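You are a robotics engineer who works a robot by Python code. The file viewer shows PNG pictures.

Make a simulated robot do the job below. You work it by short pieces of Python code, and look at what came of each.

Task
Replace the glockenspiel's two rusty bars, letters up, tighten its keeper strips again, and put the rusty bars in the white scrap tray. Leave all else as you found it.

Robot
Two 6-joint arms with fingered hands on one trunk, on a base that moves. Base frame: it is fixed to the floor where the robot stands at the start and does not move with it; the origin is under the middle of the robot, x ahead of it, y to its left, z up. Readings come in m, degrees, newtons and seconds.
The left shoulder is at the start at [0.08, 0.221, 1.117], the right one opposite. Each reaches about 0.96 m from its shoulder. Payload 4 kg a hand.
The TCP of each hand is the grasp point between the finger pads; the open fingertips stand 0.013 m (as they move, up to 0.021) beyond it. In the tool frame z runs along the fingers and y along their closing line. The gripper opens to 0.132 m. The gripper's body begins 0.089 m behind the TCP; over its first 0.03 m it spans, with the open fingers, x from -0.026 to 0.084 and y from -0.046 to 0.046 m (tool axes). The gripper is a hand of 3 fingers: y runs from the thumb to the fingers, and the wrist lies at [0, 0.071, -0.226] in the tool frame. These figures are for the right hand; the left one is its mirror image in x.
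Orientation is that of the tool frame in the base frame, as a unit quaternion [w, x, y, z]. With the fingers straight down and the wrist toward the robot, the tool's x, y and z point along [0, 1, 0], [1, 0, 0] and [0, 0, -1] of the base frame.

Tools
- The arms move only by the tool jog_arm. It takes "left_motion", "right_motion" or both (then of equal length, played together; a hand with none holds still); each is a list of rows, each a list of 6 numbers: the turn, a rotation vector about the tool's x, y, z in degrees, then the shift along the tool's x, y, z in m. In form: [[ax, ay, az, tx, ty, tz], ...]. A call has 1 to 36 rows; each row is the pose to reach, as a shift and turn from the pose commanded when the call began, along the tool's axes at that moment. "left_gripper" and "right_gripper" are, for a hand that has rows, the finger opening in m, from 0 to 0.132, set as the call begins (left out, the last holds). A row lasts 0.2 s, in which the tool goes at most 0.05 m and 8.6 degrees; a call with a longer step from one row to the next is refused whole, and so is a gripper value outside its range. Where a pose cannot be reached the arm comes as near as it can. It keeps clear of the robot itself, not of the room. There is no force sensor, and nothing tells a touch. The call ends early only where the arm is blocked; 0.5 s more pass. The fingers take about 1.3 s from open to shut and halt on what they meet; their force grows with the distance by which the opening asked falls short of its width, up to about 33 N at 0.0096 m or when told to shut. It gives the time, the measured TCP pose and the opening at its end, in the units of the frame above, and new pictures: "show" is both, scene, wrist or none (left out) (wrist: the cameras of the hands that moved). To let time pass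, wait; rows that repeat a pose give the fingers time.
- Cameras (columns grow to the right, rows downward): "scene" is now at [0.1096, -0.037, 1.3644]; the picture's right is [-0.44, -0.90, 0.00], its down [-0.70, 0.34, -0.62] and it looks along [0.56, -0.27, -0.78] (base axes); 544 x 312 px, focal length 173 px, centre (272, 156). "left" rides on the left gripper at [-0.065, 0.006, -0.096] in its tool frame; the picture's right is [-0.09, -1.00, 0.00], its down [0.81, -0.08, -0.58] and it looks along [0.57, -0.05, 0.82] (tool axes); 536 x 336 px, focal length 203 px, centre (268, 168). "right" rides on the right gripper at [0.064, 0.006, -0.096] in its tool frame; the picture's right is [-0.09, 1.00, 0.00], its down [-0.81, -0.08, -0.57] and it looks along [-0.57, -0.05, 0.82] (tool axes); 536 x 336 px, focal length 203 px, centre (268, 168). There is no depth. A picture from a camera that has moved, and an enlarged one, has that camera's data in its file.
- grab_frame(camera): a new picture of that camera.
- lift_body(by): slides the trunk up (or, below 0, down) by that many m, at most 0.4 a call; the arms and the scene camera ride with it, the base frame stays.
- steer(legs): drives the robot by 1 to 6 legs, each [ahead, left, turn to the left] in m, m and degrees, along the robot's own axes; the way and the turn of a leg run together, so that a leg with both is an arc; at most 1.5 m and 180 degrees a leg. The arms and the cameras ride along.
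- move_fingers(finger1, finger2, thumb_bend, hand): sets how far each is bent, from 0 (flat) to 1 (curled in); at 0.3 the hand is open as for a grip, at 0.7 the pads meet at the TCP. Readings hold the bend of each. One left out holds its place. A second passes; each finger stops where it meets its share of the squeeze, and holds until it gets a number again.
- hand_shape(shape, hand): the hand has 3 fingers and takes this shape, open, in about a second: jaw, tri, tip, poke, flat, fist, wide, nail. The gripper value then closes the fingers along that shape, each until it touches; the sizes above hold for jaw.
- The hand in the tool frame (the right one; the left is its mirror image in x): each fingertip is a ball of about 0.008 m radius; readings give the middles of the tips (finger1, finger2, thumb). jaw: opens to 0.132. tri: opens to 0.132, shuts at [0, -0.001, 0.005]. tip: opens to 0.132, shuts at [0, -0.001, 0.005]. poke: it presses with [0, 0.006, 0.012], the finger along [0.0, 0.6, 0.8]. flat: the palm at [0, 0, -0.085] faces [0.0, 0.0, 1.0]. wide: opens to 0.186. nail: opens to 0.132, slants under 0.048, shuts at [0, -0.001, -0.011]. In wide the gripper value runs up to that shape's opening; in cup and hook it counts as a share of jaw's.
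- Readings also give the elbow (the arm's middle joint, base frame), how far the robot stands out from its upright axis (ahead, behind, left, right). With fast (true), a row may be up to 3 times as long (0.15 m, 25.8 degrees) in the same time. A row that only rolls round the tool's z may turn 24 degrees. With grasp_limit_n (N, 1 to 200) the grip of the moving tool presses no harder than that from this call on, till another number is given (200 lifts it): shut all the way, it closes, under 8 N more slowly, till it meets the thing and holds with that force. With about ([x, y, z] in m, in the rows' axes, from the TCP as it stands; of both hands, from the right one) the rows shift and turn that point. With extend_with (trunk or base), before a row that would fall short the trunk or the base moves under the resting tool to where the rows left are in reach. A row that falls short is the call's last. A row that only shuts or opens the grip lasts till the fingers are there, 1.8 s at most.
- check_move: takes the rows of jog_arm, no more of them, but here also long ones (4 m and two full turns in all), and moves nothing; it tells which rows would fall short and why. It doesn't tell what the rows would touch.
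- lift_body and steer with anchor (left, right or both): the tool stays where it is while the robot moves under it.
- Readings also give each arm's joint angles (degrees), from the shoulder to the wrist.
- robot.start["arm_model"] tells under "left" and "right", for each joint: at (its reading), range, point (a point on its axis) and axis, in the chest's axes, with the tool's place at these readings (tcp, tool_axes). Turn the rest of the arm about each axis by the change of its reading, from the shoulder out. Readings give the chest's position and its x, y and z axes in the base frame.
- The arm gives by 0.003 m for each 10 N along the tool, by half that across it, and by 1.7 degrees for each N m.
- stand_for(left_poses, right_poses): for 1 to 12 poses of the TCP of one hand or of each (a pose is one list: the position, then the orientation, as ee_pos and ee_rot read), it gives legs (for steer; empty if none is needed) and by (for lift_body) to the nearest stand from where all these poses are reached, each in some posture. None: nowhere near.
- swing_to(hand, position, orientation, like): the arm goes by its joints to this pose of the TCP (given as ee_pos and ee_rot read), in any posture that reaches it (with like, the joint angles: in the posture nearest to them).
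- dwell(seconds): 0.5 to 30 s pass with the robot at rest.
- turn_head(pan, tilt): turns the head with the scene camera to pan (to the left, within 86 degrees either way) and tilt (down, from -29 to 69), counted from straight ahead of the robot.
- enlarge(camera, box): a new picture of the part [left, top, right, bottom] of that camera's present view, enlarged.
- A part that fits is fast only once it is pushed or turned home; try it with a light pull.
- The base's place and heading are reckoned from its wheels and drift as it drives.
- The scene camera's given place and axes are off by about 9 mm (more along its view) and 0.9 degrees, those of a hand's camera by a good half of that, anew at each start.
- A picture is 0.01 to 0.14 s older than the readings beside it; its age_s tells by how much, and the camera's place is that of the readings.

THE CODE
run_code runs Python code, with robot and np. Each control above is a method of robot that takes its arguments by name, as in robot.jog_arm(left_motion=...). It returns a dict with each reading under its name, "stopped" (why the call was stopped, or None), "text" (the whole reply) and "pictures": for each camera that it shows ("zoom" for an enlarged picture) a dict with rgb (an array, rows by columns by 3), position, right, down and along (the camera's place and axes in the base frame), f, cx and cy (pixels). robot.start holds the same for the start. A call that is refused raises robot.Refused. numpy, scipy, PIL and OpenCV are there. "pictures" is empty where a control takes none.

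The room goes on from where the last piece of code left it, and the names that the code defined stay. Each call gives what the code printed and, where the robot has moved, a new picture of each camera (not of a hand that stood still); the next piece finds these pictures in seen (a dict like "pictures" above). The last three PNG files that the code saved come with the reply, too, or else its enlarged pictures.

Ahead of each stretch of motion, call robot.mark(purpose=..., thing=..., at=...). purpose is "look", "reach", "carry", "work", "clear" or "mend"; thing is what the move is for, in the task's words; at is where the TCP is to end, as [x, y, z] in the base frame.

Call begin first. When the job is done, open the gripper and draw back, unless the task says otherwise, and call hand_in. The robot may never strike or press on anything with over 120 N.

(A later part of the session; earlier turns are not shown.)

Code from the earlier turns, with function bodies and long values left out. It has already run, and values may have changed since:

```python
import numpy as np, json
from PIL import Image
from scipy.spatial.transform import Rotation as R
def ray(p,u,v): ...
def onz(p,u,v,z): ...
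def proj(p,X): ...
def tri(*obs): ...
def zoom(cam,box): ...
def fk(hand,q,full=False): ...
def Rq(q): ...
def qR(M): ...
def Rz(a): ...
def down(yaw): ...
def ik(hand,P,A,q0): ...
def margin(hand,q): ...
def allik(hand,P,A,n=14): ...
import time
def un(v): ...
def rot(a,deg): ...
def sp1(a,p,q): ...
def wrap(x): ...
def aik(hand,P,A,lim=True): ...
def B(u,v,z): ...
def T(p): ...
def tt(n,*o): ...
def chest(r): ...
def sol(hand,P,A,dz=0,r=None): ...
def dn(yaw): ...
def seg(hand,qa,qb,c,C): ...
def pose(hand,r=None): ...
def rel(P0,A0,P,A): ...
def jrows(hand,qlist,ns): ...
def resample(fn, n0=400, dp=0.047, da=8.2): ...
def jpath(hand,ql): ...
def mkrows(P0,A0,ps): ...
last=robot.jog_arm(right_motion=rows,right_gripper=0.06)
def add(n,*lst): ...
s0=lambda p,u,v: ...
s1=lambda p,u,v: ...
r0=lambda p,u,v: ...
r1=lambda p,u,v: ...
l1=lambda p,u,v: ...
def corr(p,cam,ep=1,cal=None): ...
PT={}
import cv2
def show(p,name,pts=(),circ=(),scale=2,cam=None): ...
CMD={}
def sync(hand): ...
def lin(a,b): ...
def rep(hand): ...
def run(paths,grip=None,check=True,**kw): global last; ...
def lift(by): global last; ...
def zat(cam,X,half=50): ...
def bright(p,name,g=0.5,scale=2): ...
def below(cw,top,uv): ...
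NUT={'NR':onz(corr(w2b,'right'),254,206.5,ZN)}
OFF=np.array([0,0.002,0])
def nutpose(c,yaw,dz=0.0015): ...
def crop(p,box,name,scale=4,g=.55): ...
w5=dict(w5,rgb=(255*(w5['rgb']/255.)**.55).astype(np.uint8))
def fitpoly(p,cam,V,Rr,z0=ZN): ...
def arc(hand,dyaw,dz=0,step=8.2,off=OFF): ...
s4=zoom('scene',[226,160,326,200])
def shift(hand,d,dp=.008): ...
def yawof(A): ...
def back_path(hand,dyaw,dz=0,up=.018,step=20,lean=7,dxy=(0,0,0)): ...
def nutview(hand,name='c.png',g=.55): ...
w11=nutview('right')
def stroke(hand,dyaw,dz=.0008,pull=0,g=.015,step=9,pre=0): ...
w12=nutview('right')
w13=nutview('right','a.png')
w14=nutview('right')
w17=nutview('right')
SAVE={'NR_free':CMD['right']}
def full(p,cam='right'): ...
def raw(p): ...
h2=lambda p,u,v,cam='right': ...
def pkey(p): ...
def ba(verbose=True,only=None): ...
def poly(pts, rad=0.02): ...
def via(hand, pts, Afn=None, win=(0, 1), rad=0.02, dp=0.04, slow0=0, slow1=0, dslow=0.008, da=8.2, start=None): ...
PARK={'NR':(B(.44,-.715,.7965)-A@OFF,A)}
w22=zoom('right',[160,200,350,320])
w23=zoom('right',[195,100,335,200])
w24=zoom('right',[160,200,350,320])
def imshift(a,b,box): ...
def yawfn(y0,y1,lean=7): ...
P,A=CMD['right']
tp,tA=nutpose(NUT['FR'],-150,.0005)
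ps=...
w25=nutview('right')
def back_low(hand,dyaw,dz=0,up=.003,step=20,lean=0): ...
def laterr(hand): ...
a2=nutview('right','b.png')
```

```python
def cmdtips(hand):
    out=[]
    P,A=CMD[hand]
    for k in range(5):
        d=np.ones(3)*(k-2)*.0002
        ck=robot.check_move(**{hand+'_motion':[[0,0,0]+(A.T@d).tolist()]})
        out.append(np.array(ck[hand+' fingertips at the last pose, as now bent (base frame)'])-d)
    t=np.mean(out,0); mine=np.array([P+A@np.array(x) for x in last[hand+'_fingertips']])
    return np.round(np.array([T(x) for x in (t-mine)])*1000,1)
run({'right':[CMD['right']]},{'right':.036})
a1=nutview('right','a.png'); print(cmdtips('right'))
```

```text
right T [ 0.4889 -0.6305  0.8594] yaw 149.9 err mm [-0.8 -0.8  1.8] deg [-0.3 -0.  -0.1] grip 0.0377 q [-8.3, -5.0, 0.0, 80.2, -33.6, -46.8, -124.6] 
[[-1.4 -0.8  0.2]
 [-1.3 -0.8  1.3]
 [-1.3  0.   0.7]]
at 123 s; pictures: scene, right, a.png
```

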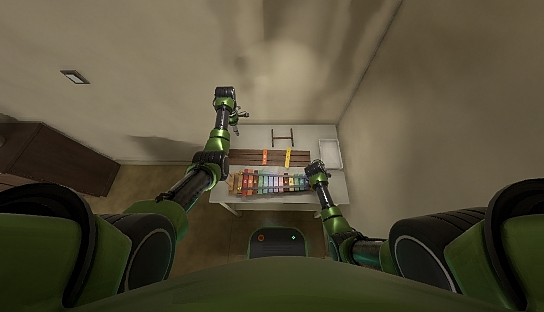

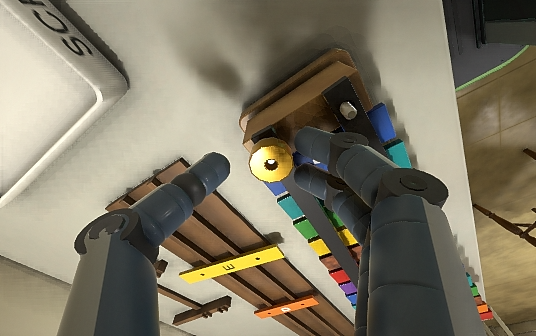

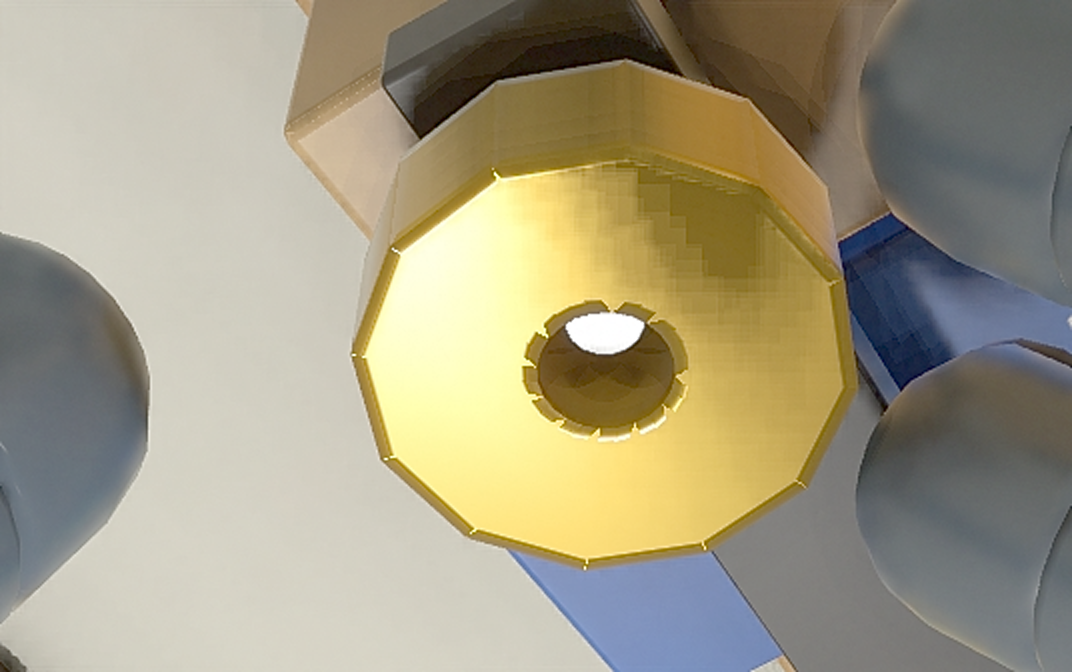

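```python
def intool(p,cam,u,v,z=0.0):
    # point in the tool frame at tool height z, from a zoomed hand picture (1x pixel coords)
    P,A=toolpose(p,cam); o,d=ray(corr(p,cam),u,v); o=A.T@(o-P); d=A.T@d; return o+d*(z-o[2])/d[2]
MOUNT={}
for h in('right','left'):
    p=robot.start['pictures'][h]; P,A=pose(h,robot.start); M=np.array([p['right'],p['down'],p['along']]).T
    MOUNT[h]=(A.T@(p['position']-P),A.T@M)
def toolpose(p,cam):
    t,Mt=MOUNT[cam]; M=np.array([p['right'],p['down'],p['along']]).T; A=R.from_matrix(M@Mt.T).as_matrix(); return p['position']-A@t,A
for n,p,uv,zz in [('FR -150 free',w25,(538,401),.856),('FR 150 free',a1,(606,370),.8577),('FR 150 held',a2,(547,393),.8577),('NR -145 free',w13,(533,398),.8583),('NR -145 free',w11,(540,408),.8576),('NR 149 held',w14,(537,400),.859),('NR 149 held',w12,(541,393),.8583)]:
    print(n,T(onz(corr(p,'right'),uv[0]/2,uv[1]/2,zz)),T(toolpose(p,'right')[0]),intool(p,'right',uv[0]/2,uv[1]/2,toolpose(p,'right')[0][2]-zz))
a3=zoom('right',[300,70,400,140]); bright(a3,'a.png',.6); print(proj(corr(a3,'right'),PT['NRs'])*2)
a4=zoom('right',[170,230,330,330]); bright(a4,'b.png',.8); print([proj(corr(a4,'right'),PT[n])*2 for n in('nEn','nEf','nDn','nDf')])
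```

```text
FR -150 free [ 0.4859 -0.6277  0.856 ] [ 0.4878 -0.6253  0.859 ] [0.0011 0.0029 0.003 ]
FR 150 free [ 0.4817 -0.6295  0.8577] [ 0.489  -0.6298  0.8596] [0.0034 0.0065 0.0019]
FR 150 held [ 0.4819 -0.6293  0.8577] [ 0.4862 -0.6288  0.8591] [0.0026 0.0035 0.0014]
NR -145 free [ 0.4379 -0.6287  0.8583] [ 0.4388 -0.6251  0.8596] [0.0025 0.0028 0.0013]
NR -145 free [ 0.439  -0.6282  0.8576] [ 0.4405 -0.625   0.859 ] [0.0017 0.0031 0.0014]
NR 149 held [ 0.4384 -0.6294  0.859 ] [ 0.4419 -0.6293  0.8609] [0.0019 0.0029 0.0019]
NR 149 held [ 0.4383 -0.6282  0.8583] [ 0.4421 -0.628   0.8606] [0.0021 0.0032 0.0023]
[457.5673 498.6305]
[array([585.0627, 196.7905]), array([215.3462, 300.1506]), array([886.681 , 502.7881]), array([658.8851, 552.0551])]
at 123 s; pictures: a.png, b.png
```

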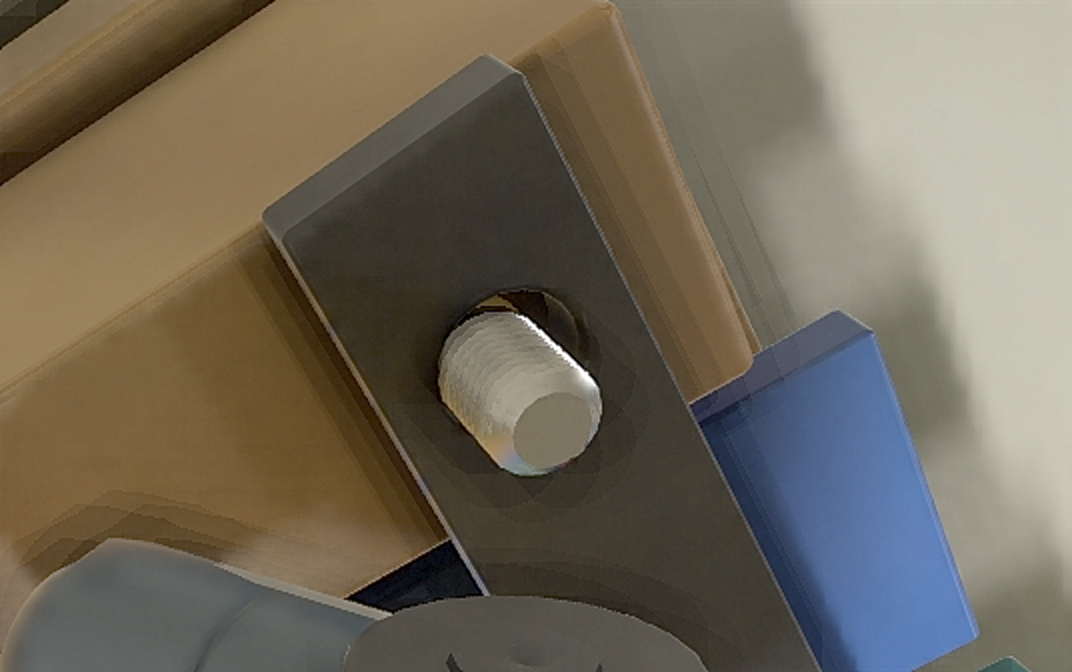

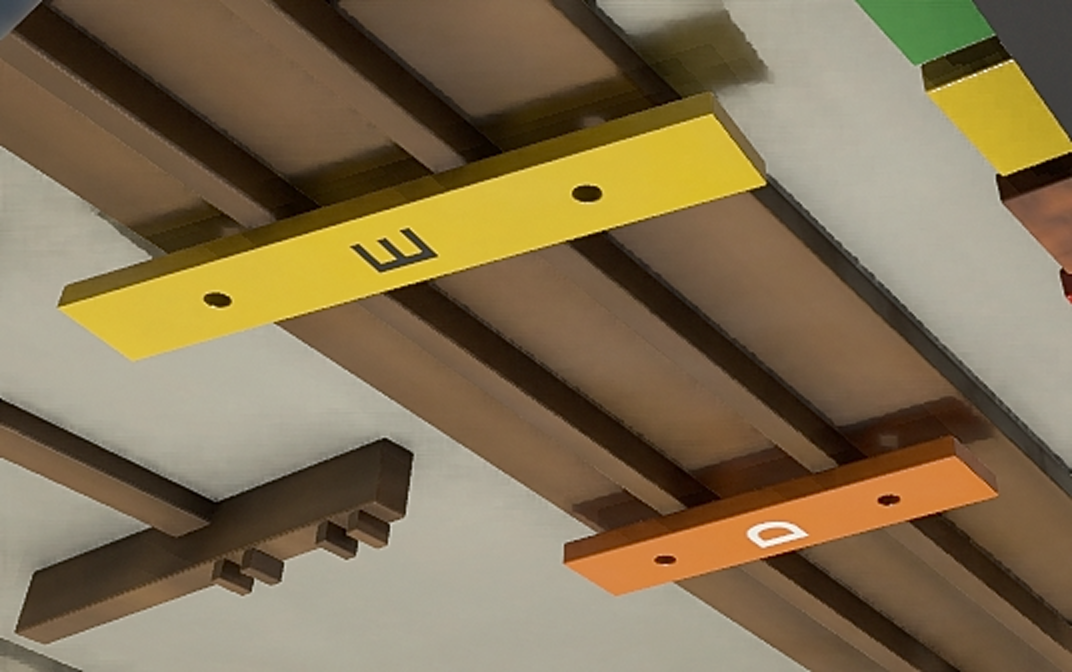

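```python
print('NR stud',T(onz(corr(a3,'right'),555/2,432/2,.853)),T(PT['NRs']))
s6=zoom('scene',[226,160,326,200])
for box in [(60,100,200,240),(250,110,400,230),(180,0,400,85)]:
    print(box,imshift(s4,s6,box))
print(s4['position'],s6['position'])
Image.fromarray(cv2.resize(np.vstack([s4['rgb'],s6['rgb']]),None,fx=2,fy=2,interpolation=cv2.INTER_CUBIC)).save('a.png')
a5=zoom('right',[400,240,500,336]); bright(a5,'b.png',.7)
```

```text
NR stud [ 0.4335 -0.6286  0.853 ] [ 0.4392 -0.6291  0.8549]
(60, 100, 200, 240) [0.1648 0.6692]
(250, 110, 400, 230) [0.0888 2.7968]
(180, 0, 400, 85) [ 0.1157 -0.3527]
[ 0.1987 -0.3915  1.8187] [ 0.1971 -0.3915  1.8188]
at 123 s; pictures: a.png, b.png
```

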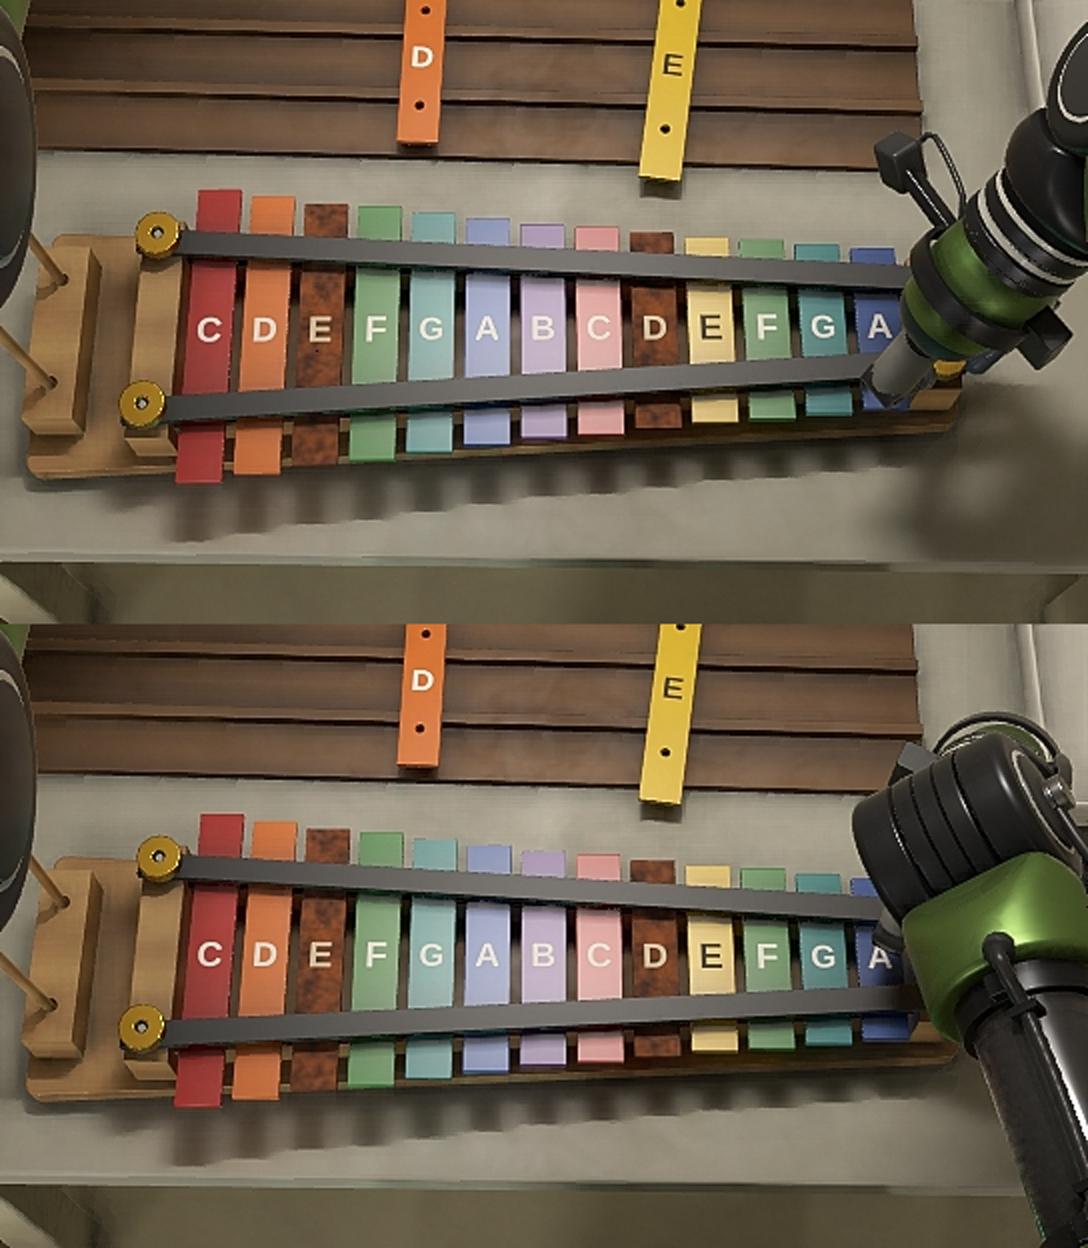

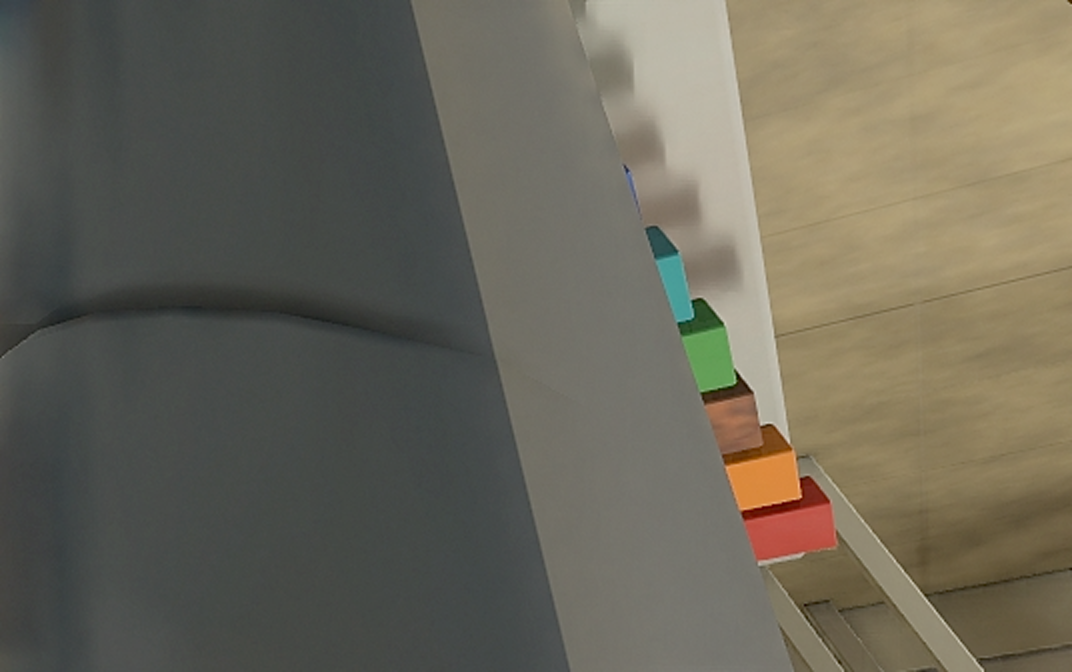

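```python
from scipy.ndimage import map_coordinates, gaussian_filter
from scipy.optimize import minimize
def projN(p,X):
    d=X-p['position']; a=d@p['along']; return np.stack([p['cx']+p['f']*(d@p['right'])/a,p['cy']+p['f']*(d@p['down'])/a],-1)-.5
def grads(p,s):
    im=np.sqrt(p['rgb'].astype(float)/255); 
    return [np.stack([gaussian_filter(im[...,k],s,order=o) for k in range(3)]) for o in((0,1),(1,0))]
def edgescore(G,a,b,cap):
    m=(a+b)/2; t=b-a; n=np.stack([t[:,1],-t[:,0]],1); n/=np.linalg.norm(n,axis=1)[:,None]+1e-9
    g=np.array([map_coordinates(G[0][k],[m[:,1],m[:,0]],order=1)*n[:,0]+map_coordinates(G[1][k],[m[:,1],m[:,0]],order=1)*n[:,1] for k in range(3)])
    return np.mean(np.tanh(np.linalg.norm(g,axis=0)/cap))
def nutedges(c,th,cw):
    ang=th+np.arange(13)*np.pi/6; V=np.stack([np.cos(ang),np.sin(ang),0*ang],1)*.0125
    t=np.linspace(0,1,7)[:,None,None]; E=V[:-1]*(1-t)+V[1:]*t; a=E[:-1].reshape(-1,3); b=E[1:].reshape(-1,3)
    fr=(a+b)@un(np.r_[(cw['position']-c)[:2],0])>.012
    an=np.linspace(0,2*np.pi,25); C_=np.stack([np.cos(an),np.sin(an),0*an],1)*.0034
    dz=np.array([0,0,.0003]); lo=np.array([0,0,.0093])
    return c+np.vstack([a-dz,a[fr]-lo,C_[:-1]]),c+np.vstack([b-dz,b[fr]-lo,C_[1:]])
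def fitnut(p,cam,g=None,span=.005,name=None):
    cw=corr(p,cam); P,A=toolpose(p,cam)
    c0=P+A@(REF[cam] if g is None else g); G1=grads(p,4); G2=grads(p,1.2)
    def sc(x,G,cap):
        a,b=nutedges(x[:3],x[3],cw); return edgescore(G,projN(cw,a),projN(cw,b),cap)
    cand=sorted([(sc(np.r_[c0+[dx,dy,0],th],G1,.02),dx,dy,th) for dx in np.arange(-span,span+1e-6,.0007) for dy in np.arange(-span,span+1e-6,.0007) for th in np.radians([0,10,20])],reverse=True)[:3]
    ax=un(cw['position']-c0); Bm=np.array([[1,0,0],[0,1,0],ax]).T; best=None
    for s_,dx,dy,th in cand:
        y=np.array([dx*1000,dy*1000,0,np.degrees(th)/5]); mk=lambda y:np.r_[c0+Bm@y[:3]/1000,np.radians(y[3]*5)]
        for G,cap,st in((G1,.02,.5),(G2,.04,.2)):
            o=minimize(lambda y:-sc(mk(y),G,cap),y,method='Nelder-Mead',options=dict(initial_simplex=np.vstack([y,y+np.diag([st,st,st*5,st*2])]),xatol=.01,fatol=1e-4)); y=o.x
        if best is None or o.fun<best[0]: best=(o.fun,mk(y))
    x=best[1]
    if name:
        im=cv2.resize((255*(p['rgb']/255.)**.6).astype(np.uint8),None,fx=2,fy=2,interpolation=cv2.INTER_CUBIC)
        a,b=nutedges(x[:3],x[3],cw)
        for q in projN(cw,(a+b)/2): cv2.circle(im,(int(q[0]*2+1),int(q[1]*2+1)),2,(255,0,255),-1)
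        Image.fromarray(im).save(name)
    return A.T@(x[:3]-P),x[:3],np.degrees(x[3])%30,-best[0]
REF={'right':np.array([.002,.003,.0015])}
t=time.time()
for n,p in [('w5',w5),('w11',w11),('w12',w12),('w13',w13),('w14',w14),('w17',w17),('w25',w25),('a2',a2),('a1',a1)]:
    o=fitnut(p,'right',name='a.png' if n=='a1' else 'b.png' if n=='w25' else None); print(n,o[0],T(o[1]),round(o[2],1),round(o[3],2))
print(time.time()-t)
```

```text
w5 [0.0023 0.0026 0.0017] [ 0.4389 -0.6289  0.8574] 13.1 0.67
w11 [0.0022 0.0031 0.0004] [ 0.4392 -0.6286  0.8587] 9.5 0.93
w12 [0.0002 0.003  0.0048] [ 0.4395 -0.6267  0.8557] 29.4 0.73
w13 [0.0026 0.0028 0.0007] [ 0.4379 -0.6288  0.859 ] 0.3 0.92
w14 [-0.0004  0.0024  0.0053] [ 0.44   -0.6276  0.8556] 10.1 0.76
w17 [0.0001 0.0027 0.0037] [ 0.4404 -0.6278  0.8596] 14.8 0.76
w25 [0.002  0.003  0.0012] [ 0.4862 -0.6285  0.8577] 10.3 0.92
a2 [0.0029 0.0036 0.0008] [ 0.4817 -0.6295  0.8584] 0.8 0.75
a1 [0.0041 0.0066 0.0005] [ 0.4813 -0.6301  0.8591] 1.2 0.9
14.445122003555298
at 123 s; pictures: b.png, a.png
```

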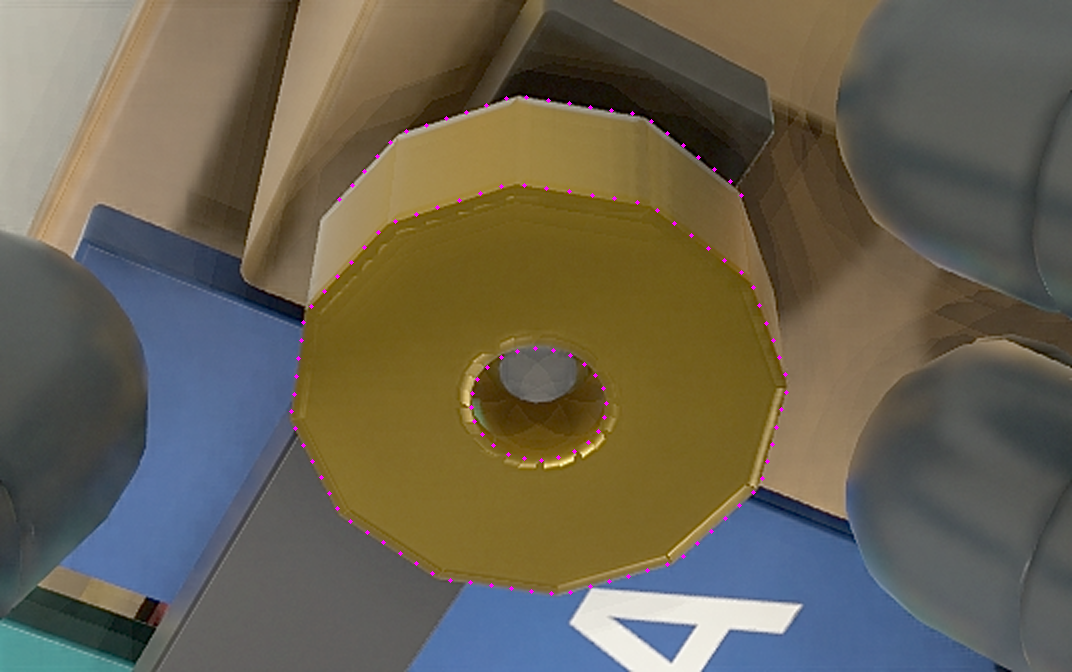

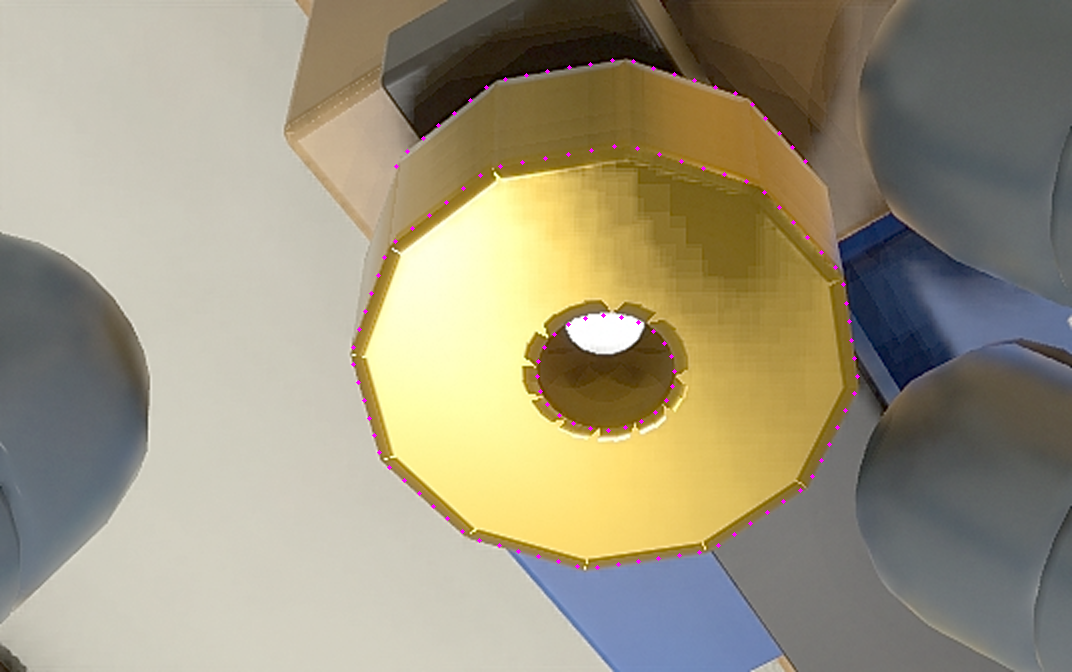

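```python
REF['right']=np.array([.002,.003,.001])
def back_low(hand,dyaw,d=(0,0,0),up=.003,step=16,lean=0):
    P0,A0=CMD[hand]; c=P0+A0@OFF; n=int(np.ceil(abs(dyaw)/step)); y0=yawof(A0); ps=[(P0,A0)]; d=np.array(d,float)
    for s in np.linspace(0,1,n+1)[1:]:
        k=np.cos(np.radians(np.clip(wrap(y0+dyaw*s),-90,90)))**2
        A=rot(B(0,1,0),-lean*k)@Rz(dyaw*s)@A0; ps.append((c-A@OFF+d*min(1,4*s)+[0,0,up*min(1,6*s,6*(1-s))],A))
    return ps
def centre(hand,tol=.0009,name=None,zref=None):
    p=nutview(hand,'v.png'); t,X,th,sc=fitnut(p,hand,name=name); e=t-REF[hand]
    print('  nut in tool',t,'T',T(X),'th %.1f score %.2f'%(th,sc))
    return e,sc,X
def recentre(hand,tol=.001,name=None):
    e,sc,X=centre(hand,name=name); assert sc>.7 and np.linalg.norm(e)<.007
    if np.linalg.norm(e[:2])>tol or abs(e[2])>.0015:
        P,A=CMD[hand]; run({hand:[(P+A@e,A)]})
    return X
d=CMD['right'][1]@(np.array([.0041,.0066,.0005])-REF['right'])
run({'right':back_low('right',-300,d)},{'right':.038})
recentre('right',name='a.png')
stroke('right',300,step=8.6,g=.016); a2=nutview('right','b.png')
```

```text
right T [ 0.4845 -0.6279  0.8582] yaw -150.0 err mm [-1.1 -0.2  0.1] deg [-0.1  0.2  0. ] grip 0.0388 q [4.1, -5.8, 0.0, 81.1, 30.9, -44.8, 129.5] 
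  nut in tool [0.0019 0.0037 0.0003] T [ 0.4826 -0.6295  0.8592] th 0.1 score 0.93
right T [ 0.483  -0.6308  0.8596] yaw 150.0 err mm [-2.6 -1.1  0.7] deg [ 0.1 -0.1  0. ] grip 0.0199 q [-8.2, -5.7, 0.0, 81.2, -32.9, -46.8, -125.4] 
[[0.0123, 0.0143, 0.0038], [-0.0112, 0.0157, 0.0043], [-0.0002, -0.0168, 0.0031]]
at 137 s; pictures: scene, right, v.png, a.png, b.png
```

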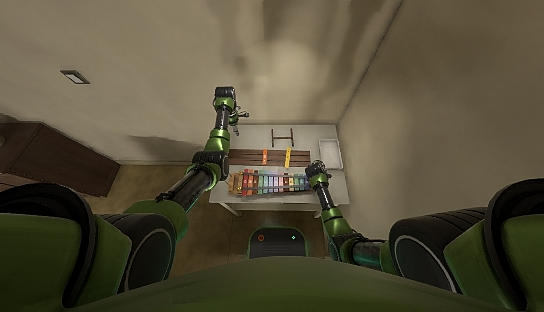

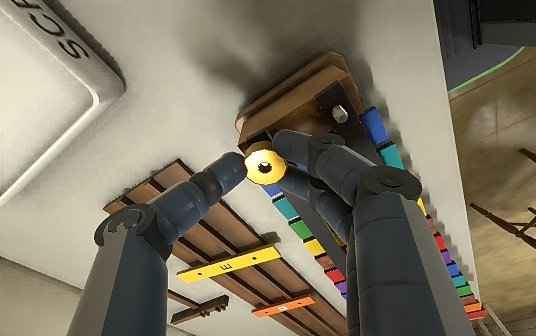

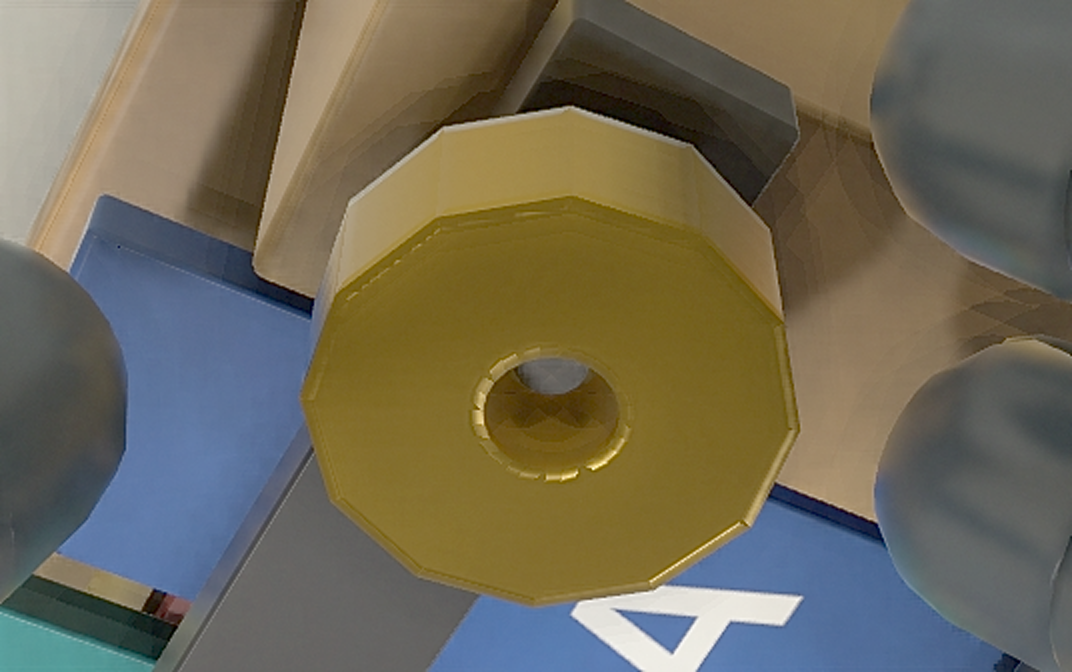

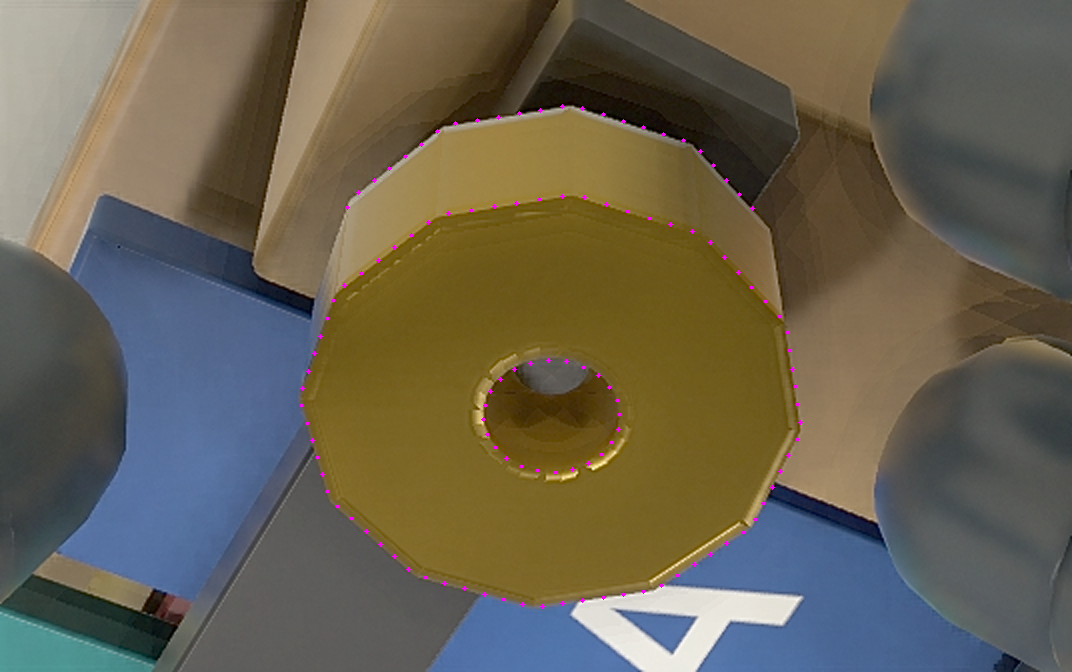

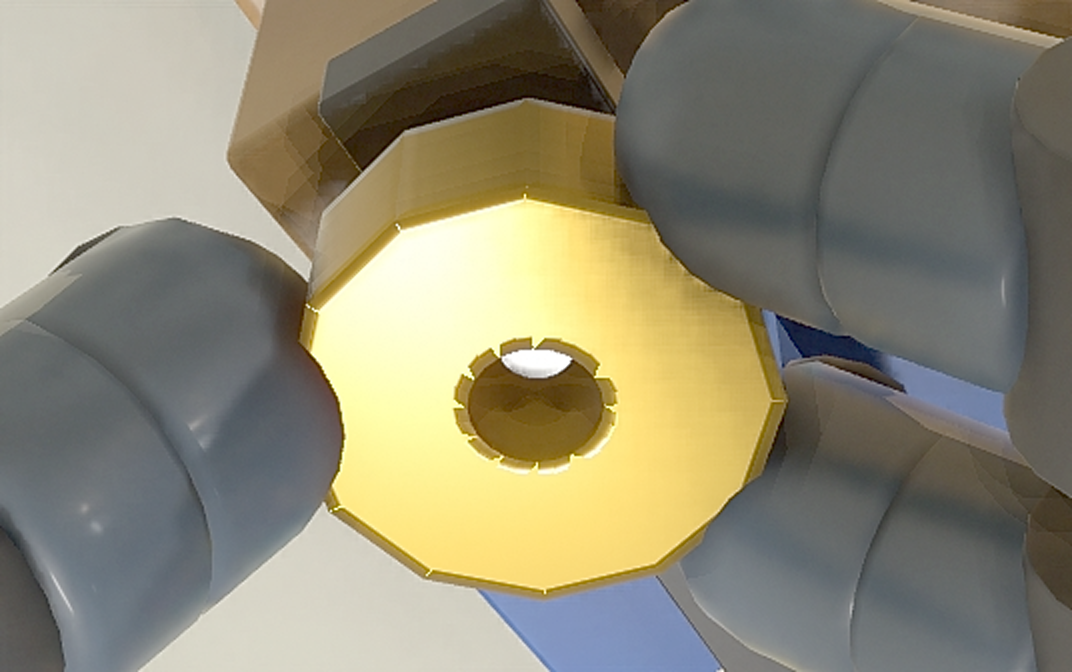

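```python
run({'right':back_low('right',-300)},{'right':.036})
recentre('right')
stroke('right',300,step=8.6,g=.016); a1=nutview('right','a.png')
run({'right':back_low('right',-300)},{'right':.036})
recentre('right')
stroke('right',300,step=8.9,g=.0155,pull=.0025); a2=nutview('right','b.png')
```

```text
right T [ 0.4834 -0.6276  0.8597] yaw -150.1 err mm [-2.2  0.1  0.8] deg [ 0.   0.  -0.1] grip 0.0362 q [4.0, -6.1, 0.0, 81.6, 30.6, -44.9, 130.0] 
  nut in tool [0.0026 0.0029 0.0012] T [ 0.4821 -0.6289  0.8604] th 6.4 score 0.94
right T [ 0.4836 -0.6309  0.8612] yaw 150.0 err mm [-2.  -1.2  1.5] deg [-0.1 -0.2 -0. ] grip 0.0188 q [-8.3, -5.8, 0.0, 81.4, -33.2, -47.1, -125.1] 
[[0.0116, 0.0161, 0.0047], [-0.0122, 0.0153, 0.0035], [0.0004, -0.0155, 0.0029]]
right T [ 0.4841 -0.6283  0.8604] yaw -149.8 err mm [-1.5 -0.6  0.7] deg [0.2 0.2 0.2] grip 0.0366 q [4.1, -6.0, 0.0, 81.6, 31.0, -45.4, 129.6] 
  nut in tool [0.0029 0.0035 0.0011] T [ 0.4819 -0.6291  0.8602] th 23.5 score 0.95
right T [ 0.4824 -0.6274  0.8607] yaw -149.8 err mm [-3.3  1.3  1.1] deg [0.1 0.2 0.2] grip 0.0366 q [4.2, -6.0, 0.0, 81.5, 31.2, -45.3, 129.1] 
right T [ 0.485  -0.6317  0.8628] yaw 150.0 err mm [-0.7 -1.  -0.1] deg [ 0.2 -0.   0. ] grip 0.0165 q [-8.0, -5.9, 0.0, 82.1, -32.3, -47.2, -126.1] 
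[[0.0125, 0.0161, 0.0054], [-0.0124, 0.0167, 0.0055], [0.0004, -0.0152, 0.0039]]
at 165 s; pictures: scene, right, a.png, v.png, b.png
```

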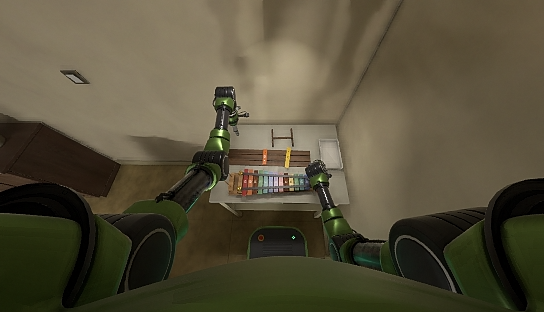

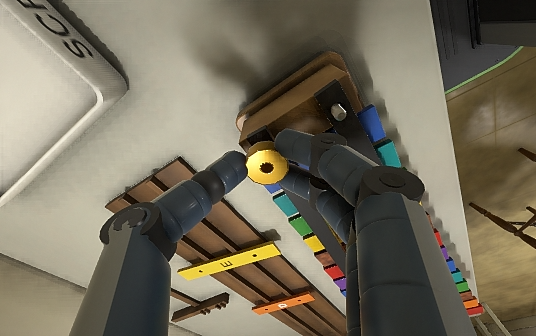

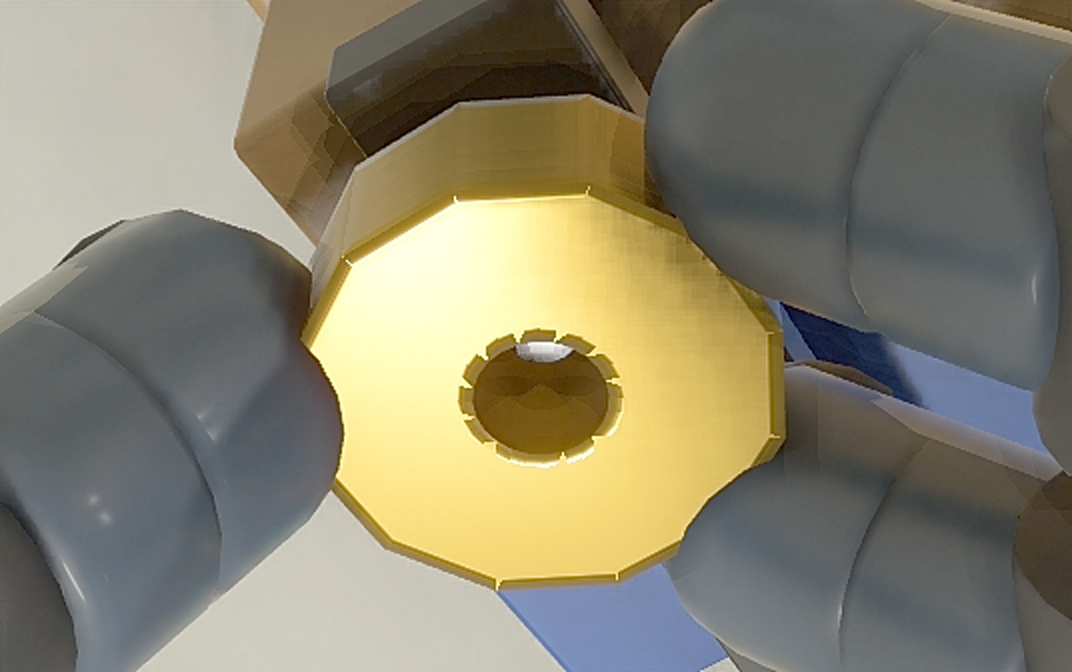

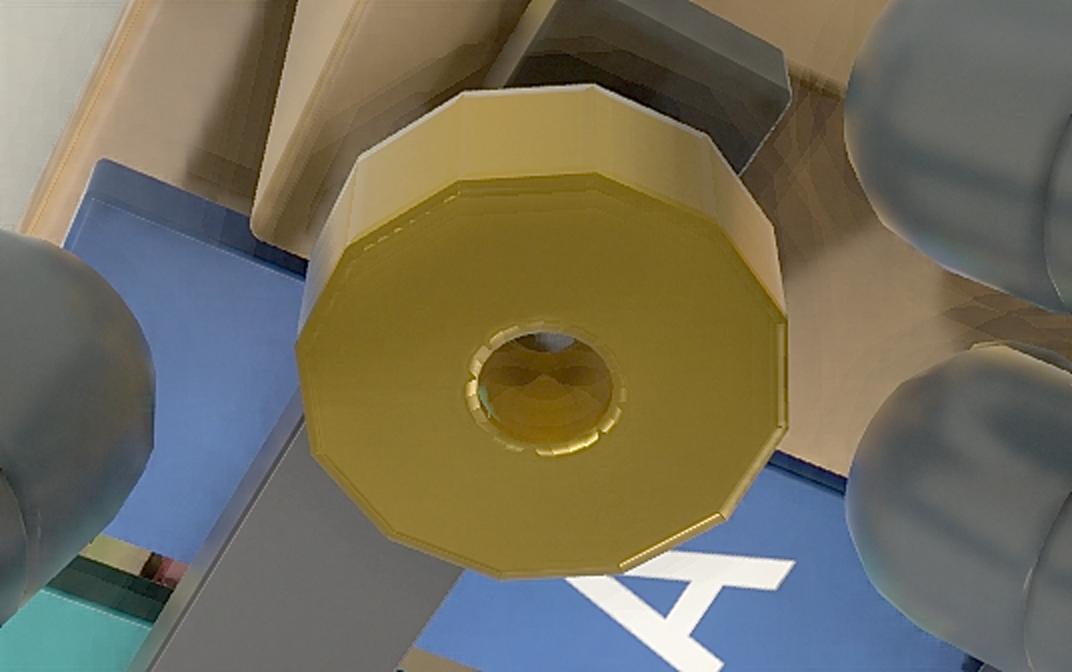

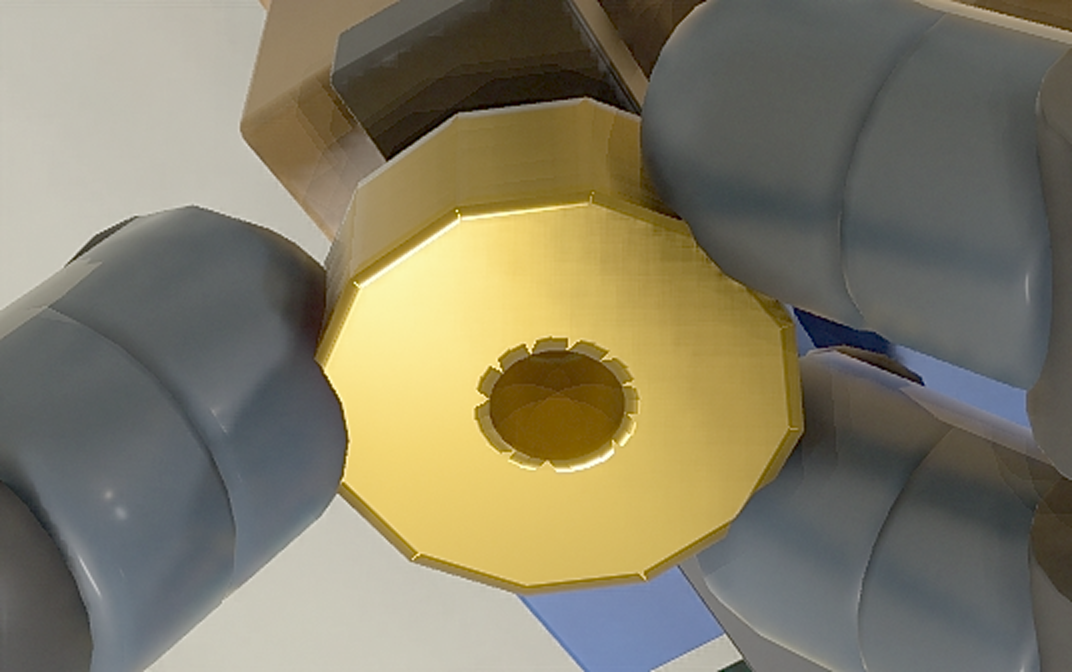

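```python
SAVE['FR_free']=CMD['right']
robot.mark(purpose='carry',thing='keeper strip thumb nut (far right)',at=B(.5,-.715,.793).tolist())
run({'right':shift('right',[0,0,.004],.002)})
assert pose('right')[0][2]-CMD['right'][0][2]>-.0012
run({'right':shift('right',[0,0,.024],.006)})
w26=zoom('right',[195,80,375,200]); bright(w26,'a.png',.55)
a1=nutview('right','b.png'); print(last['right_fingertips'])
```

```text
right T [ 0.4827 -0.6316  0.8682] yaw 150.0 err mm [-3.  -0.9  1.3] deg [0. 0. 0.] grip 0.0171 q [-8.1, -6.2, 0.0, 83.1, -32.0, -48.0, -126.5] 
right T [ 0.4843 -0.6315  0.8905] yaw 150.0 err mm [-1.4 -0.8 -0.4] deg [0. 0. 0.] grip 0.0165 q [-8.1, -7.2, 0.0, 88.2, -30.3, -51.5, -129.2] 
[[0.0125, 0.0161, 0.0054], [-0.0124, 0.0167, 0.0055], [-0.0002, -0.0164, 0.004]]
at 167 s; pictures: scene, right, a.png, b.png
```

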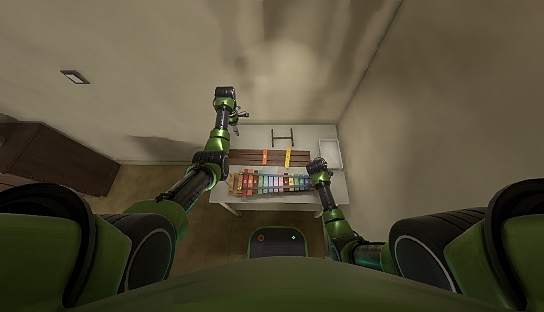

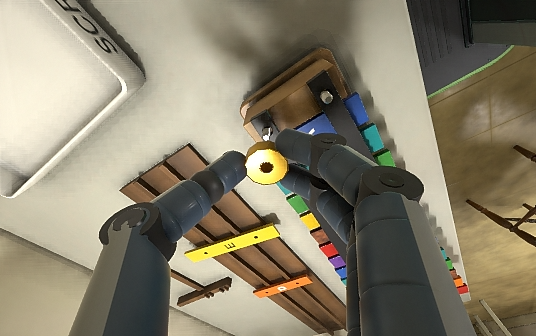

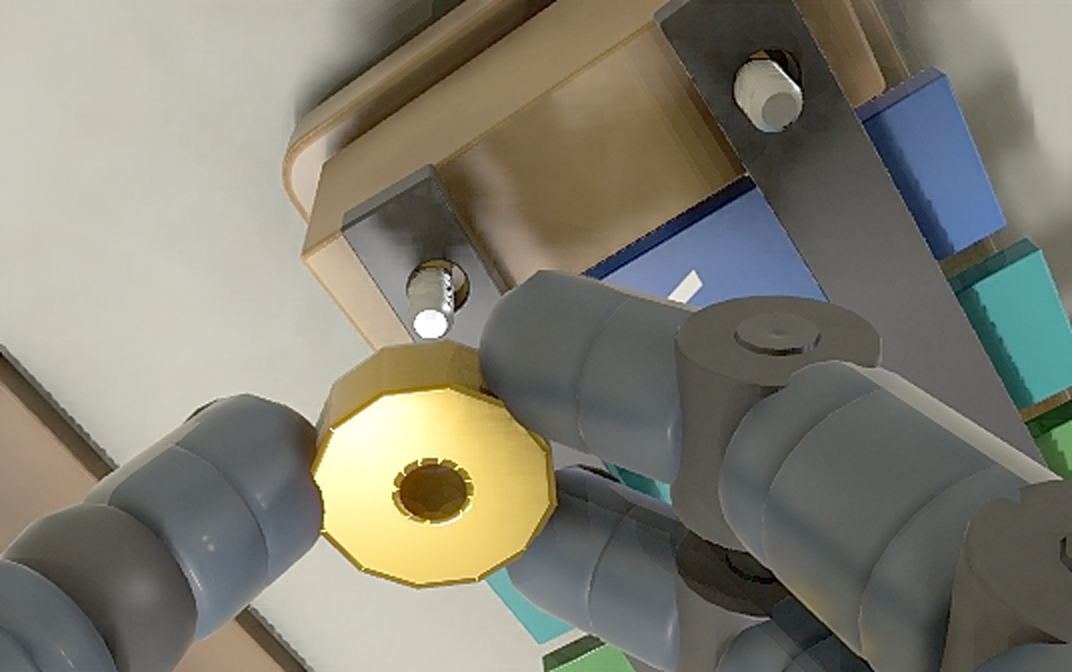

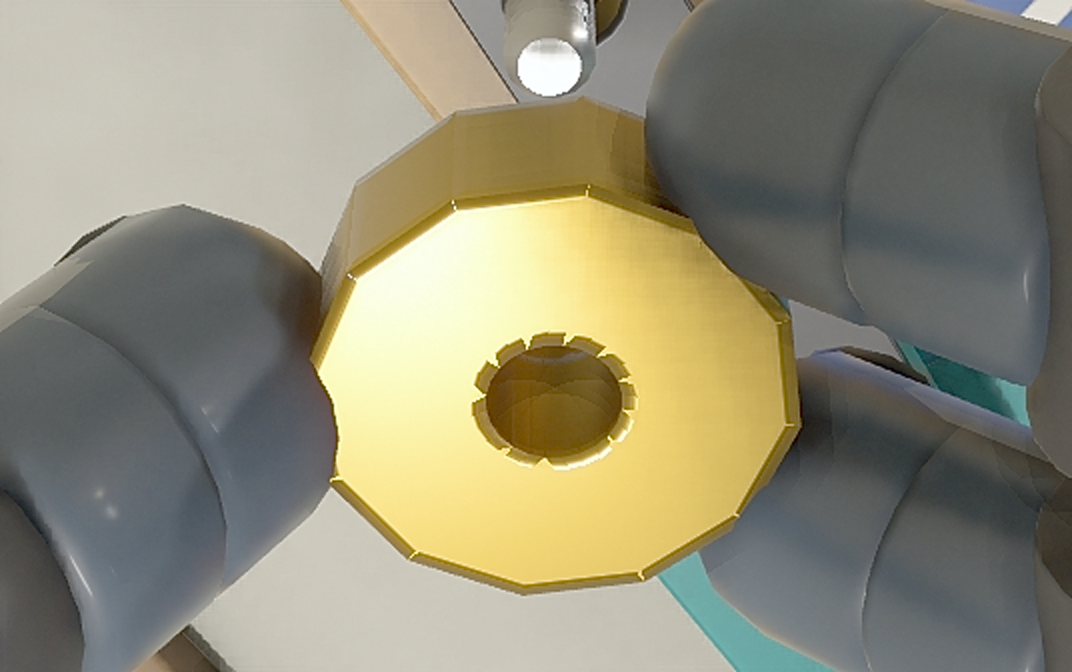

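```python
P,A=CMD['right']; pk=B(.50,-.712,.7918)-A@OFF
run({'right':via('right',[np.r_[pk[:2],P[2]],pk],rad=.04,slow1=.008,dslow=.005)})
PARK['FR']=(pk+[0,0,.0007],A)
a1=nutview('right','b.png')
robot.mark(purpose='clear',thing='keeper strip thumb nut (far right)',at=(pk+[0,0,.03]).tolist())
run({'right':[(pk+[0,0,.001],A)]*2+[(pk+[0,0,.008],A),(pk+[0,0,.025],A),(pk+[0,0,.05],A)]},{'right':.036})
```

```text
right T [ 0.5002 -0.7132  0.7951] yaw 150.0 err mm [-1.6 -0.2  3.3] deg [0. 0. 0.] grip 0.0168 q [6.2, 2.0, 0.0, 60.4, -32.4, -28.6, -132.5] 
right T [ 0.4986 -0.7128  0.8429] yaw 150.0 err mm [-3.1  0.2  1.1] deg [0. 0. 0.] grip 0.0359 q [6.2, -2.4, 0.0, 74.7, -25.1, -37.3, -141.1]
at 172 s; pictures: scene, right, b.png
```

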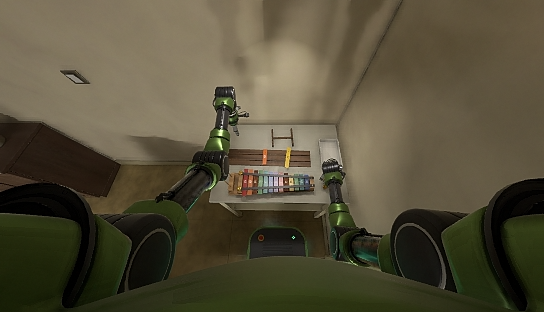

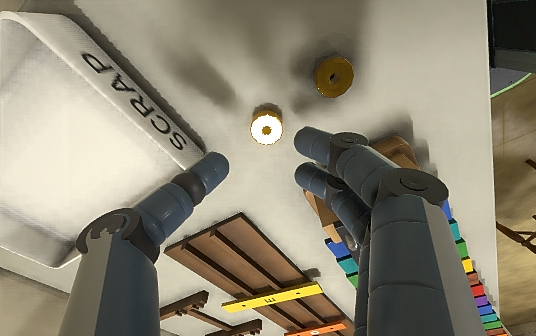

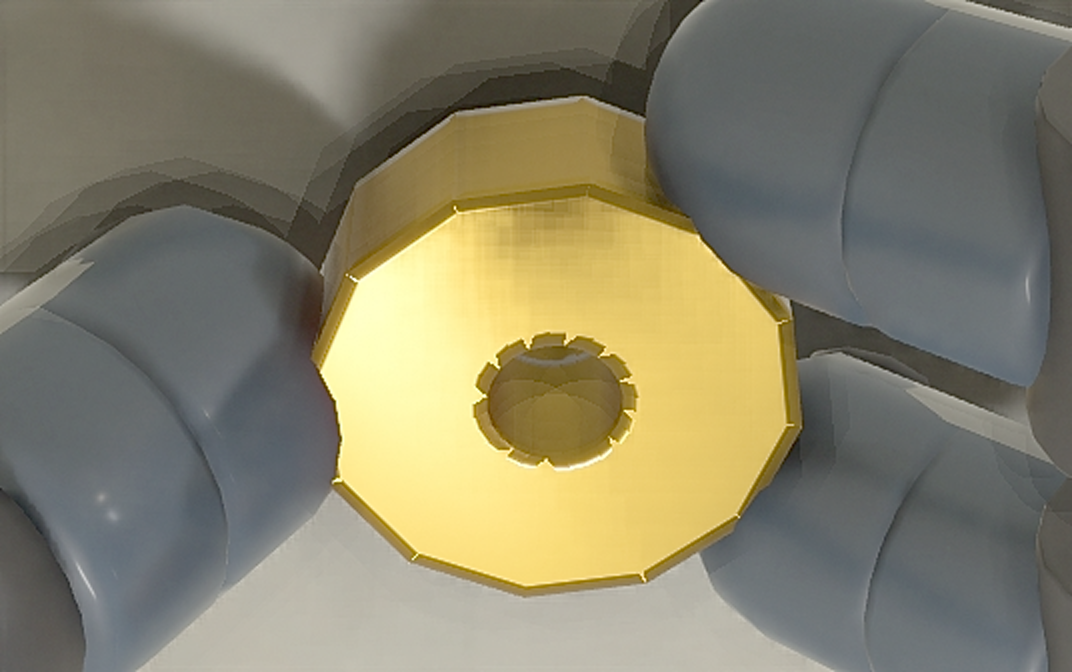

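```python
hl=zoom('scene',[205,80,265,140]); bright(hl,'a.png',.6)
hr=zoom('scene',[305,145,360,200]); bright(hr,'b.png',.6)
pr=robot.grab_frame(camera='right')['pictures']['right']
def onx(p,cam,u,v,x):
    P,A=toolpose(p,cam); o,d=ray(corr(p,cam),u,v); o=A.T@(o-P); d=A.T@d; return o+d*(x-o[0])/d[0]
for n,uv,x in [('f1 mid joint',(406,180),.024),('f1 mid outer',(442,188),.024),('f1 dist joint',(344,138),.021),('th mid',(106,226),.013),('th mid outer',(76,240),.013),('th dist',(188,185),0.0)]:
    print(n,onx(pr,'right',*uv,x))
print('closed')
for n,uv,x in [('f1 mid joint',(386,180),.024),('f1 mid outer',(420,188),.024),('th mid',(130,218),.013),('th mid outer',(100,235),.013),('th prox outer',(72,335),.013),('f1 prox outer',(465,335),.024)]:
    print(n,onx(pr,'right',*uv,x))
crop(s4,(420,40,544,220),'c.png',4,.6)
```

```text
f1 mid joint [ 0.024   0.0489 -0.0427]
f1 mid outer [ 0.024   0.0564 -0.0473]
f1 dist joint [ 0.021   0.0416 -0.0064]
th mid [ 0.013  -0.0525 -0.0439]
th mid outer [ 0.013  -0.0593 -0.0492]
th dist [ 0.     -0.0391 -0.0064]
closed
f1 mid joint [ 0.024   0.0433 -0.0421]
f1 mid outer [ 0.024   0.0507 -0.0467]
th mid [ 0.013  -0.0454 -0.0407]
th mid outer [ 0.013  -0.0519 -0.0477]
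th prox outer [ 0.013  -0.0387 -0.0755]
f1 prox outer [ 0.024   0.0373 -0.0805]
at 172 s; pictures: a.png, b.png, c.png
```

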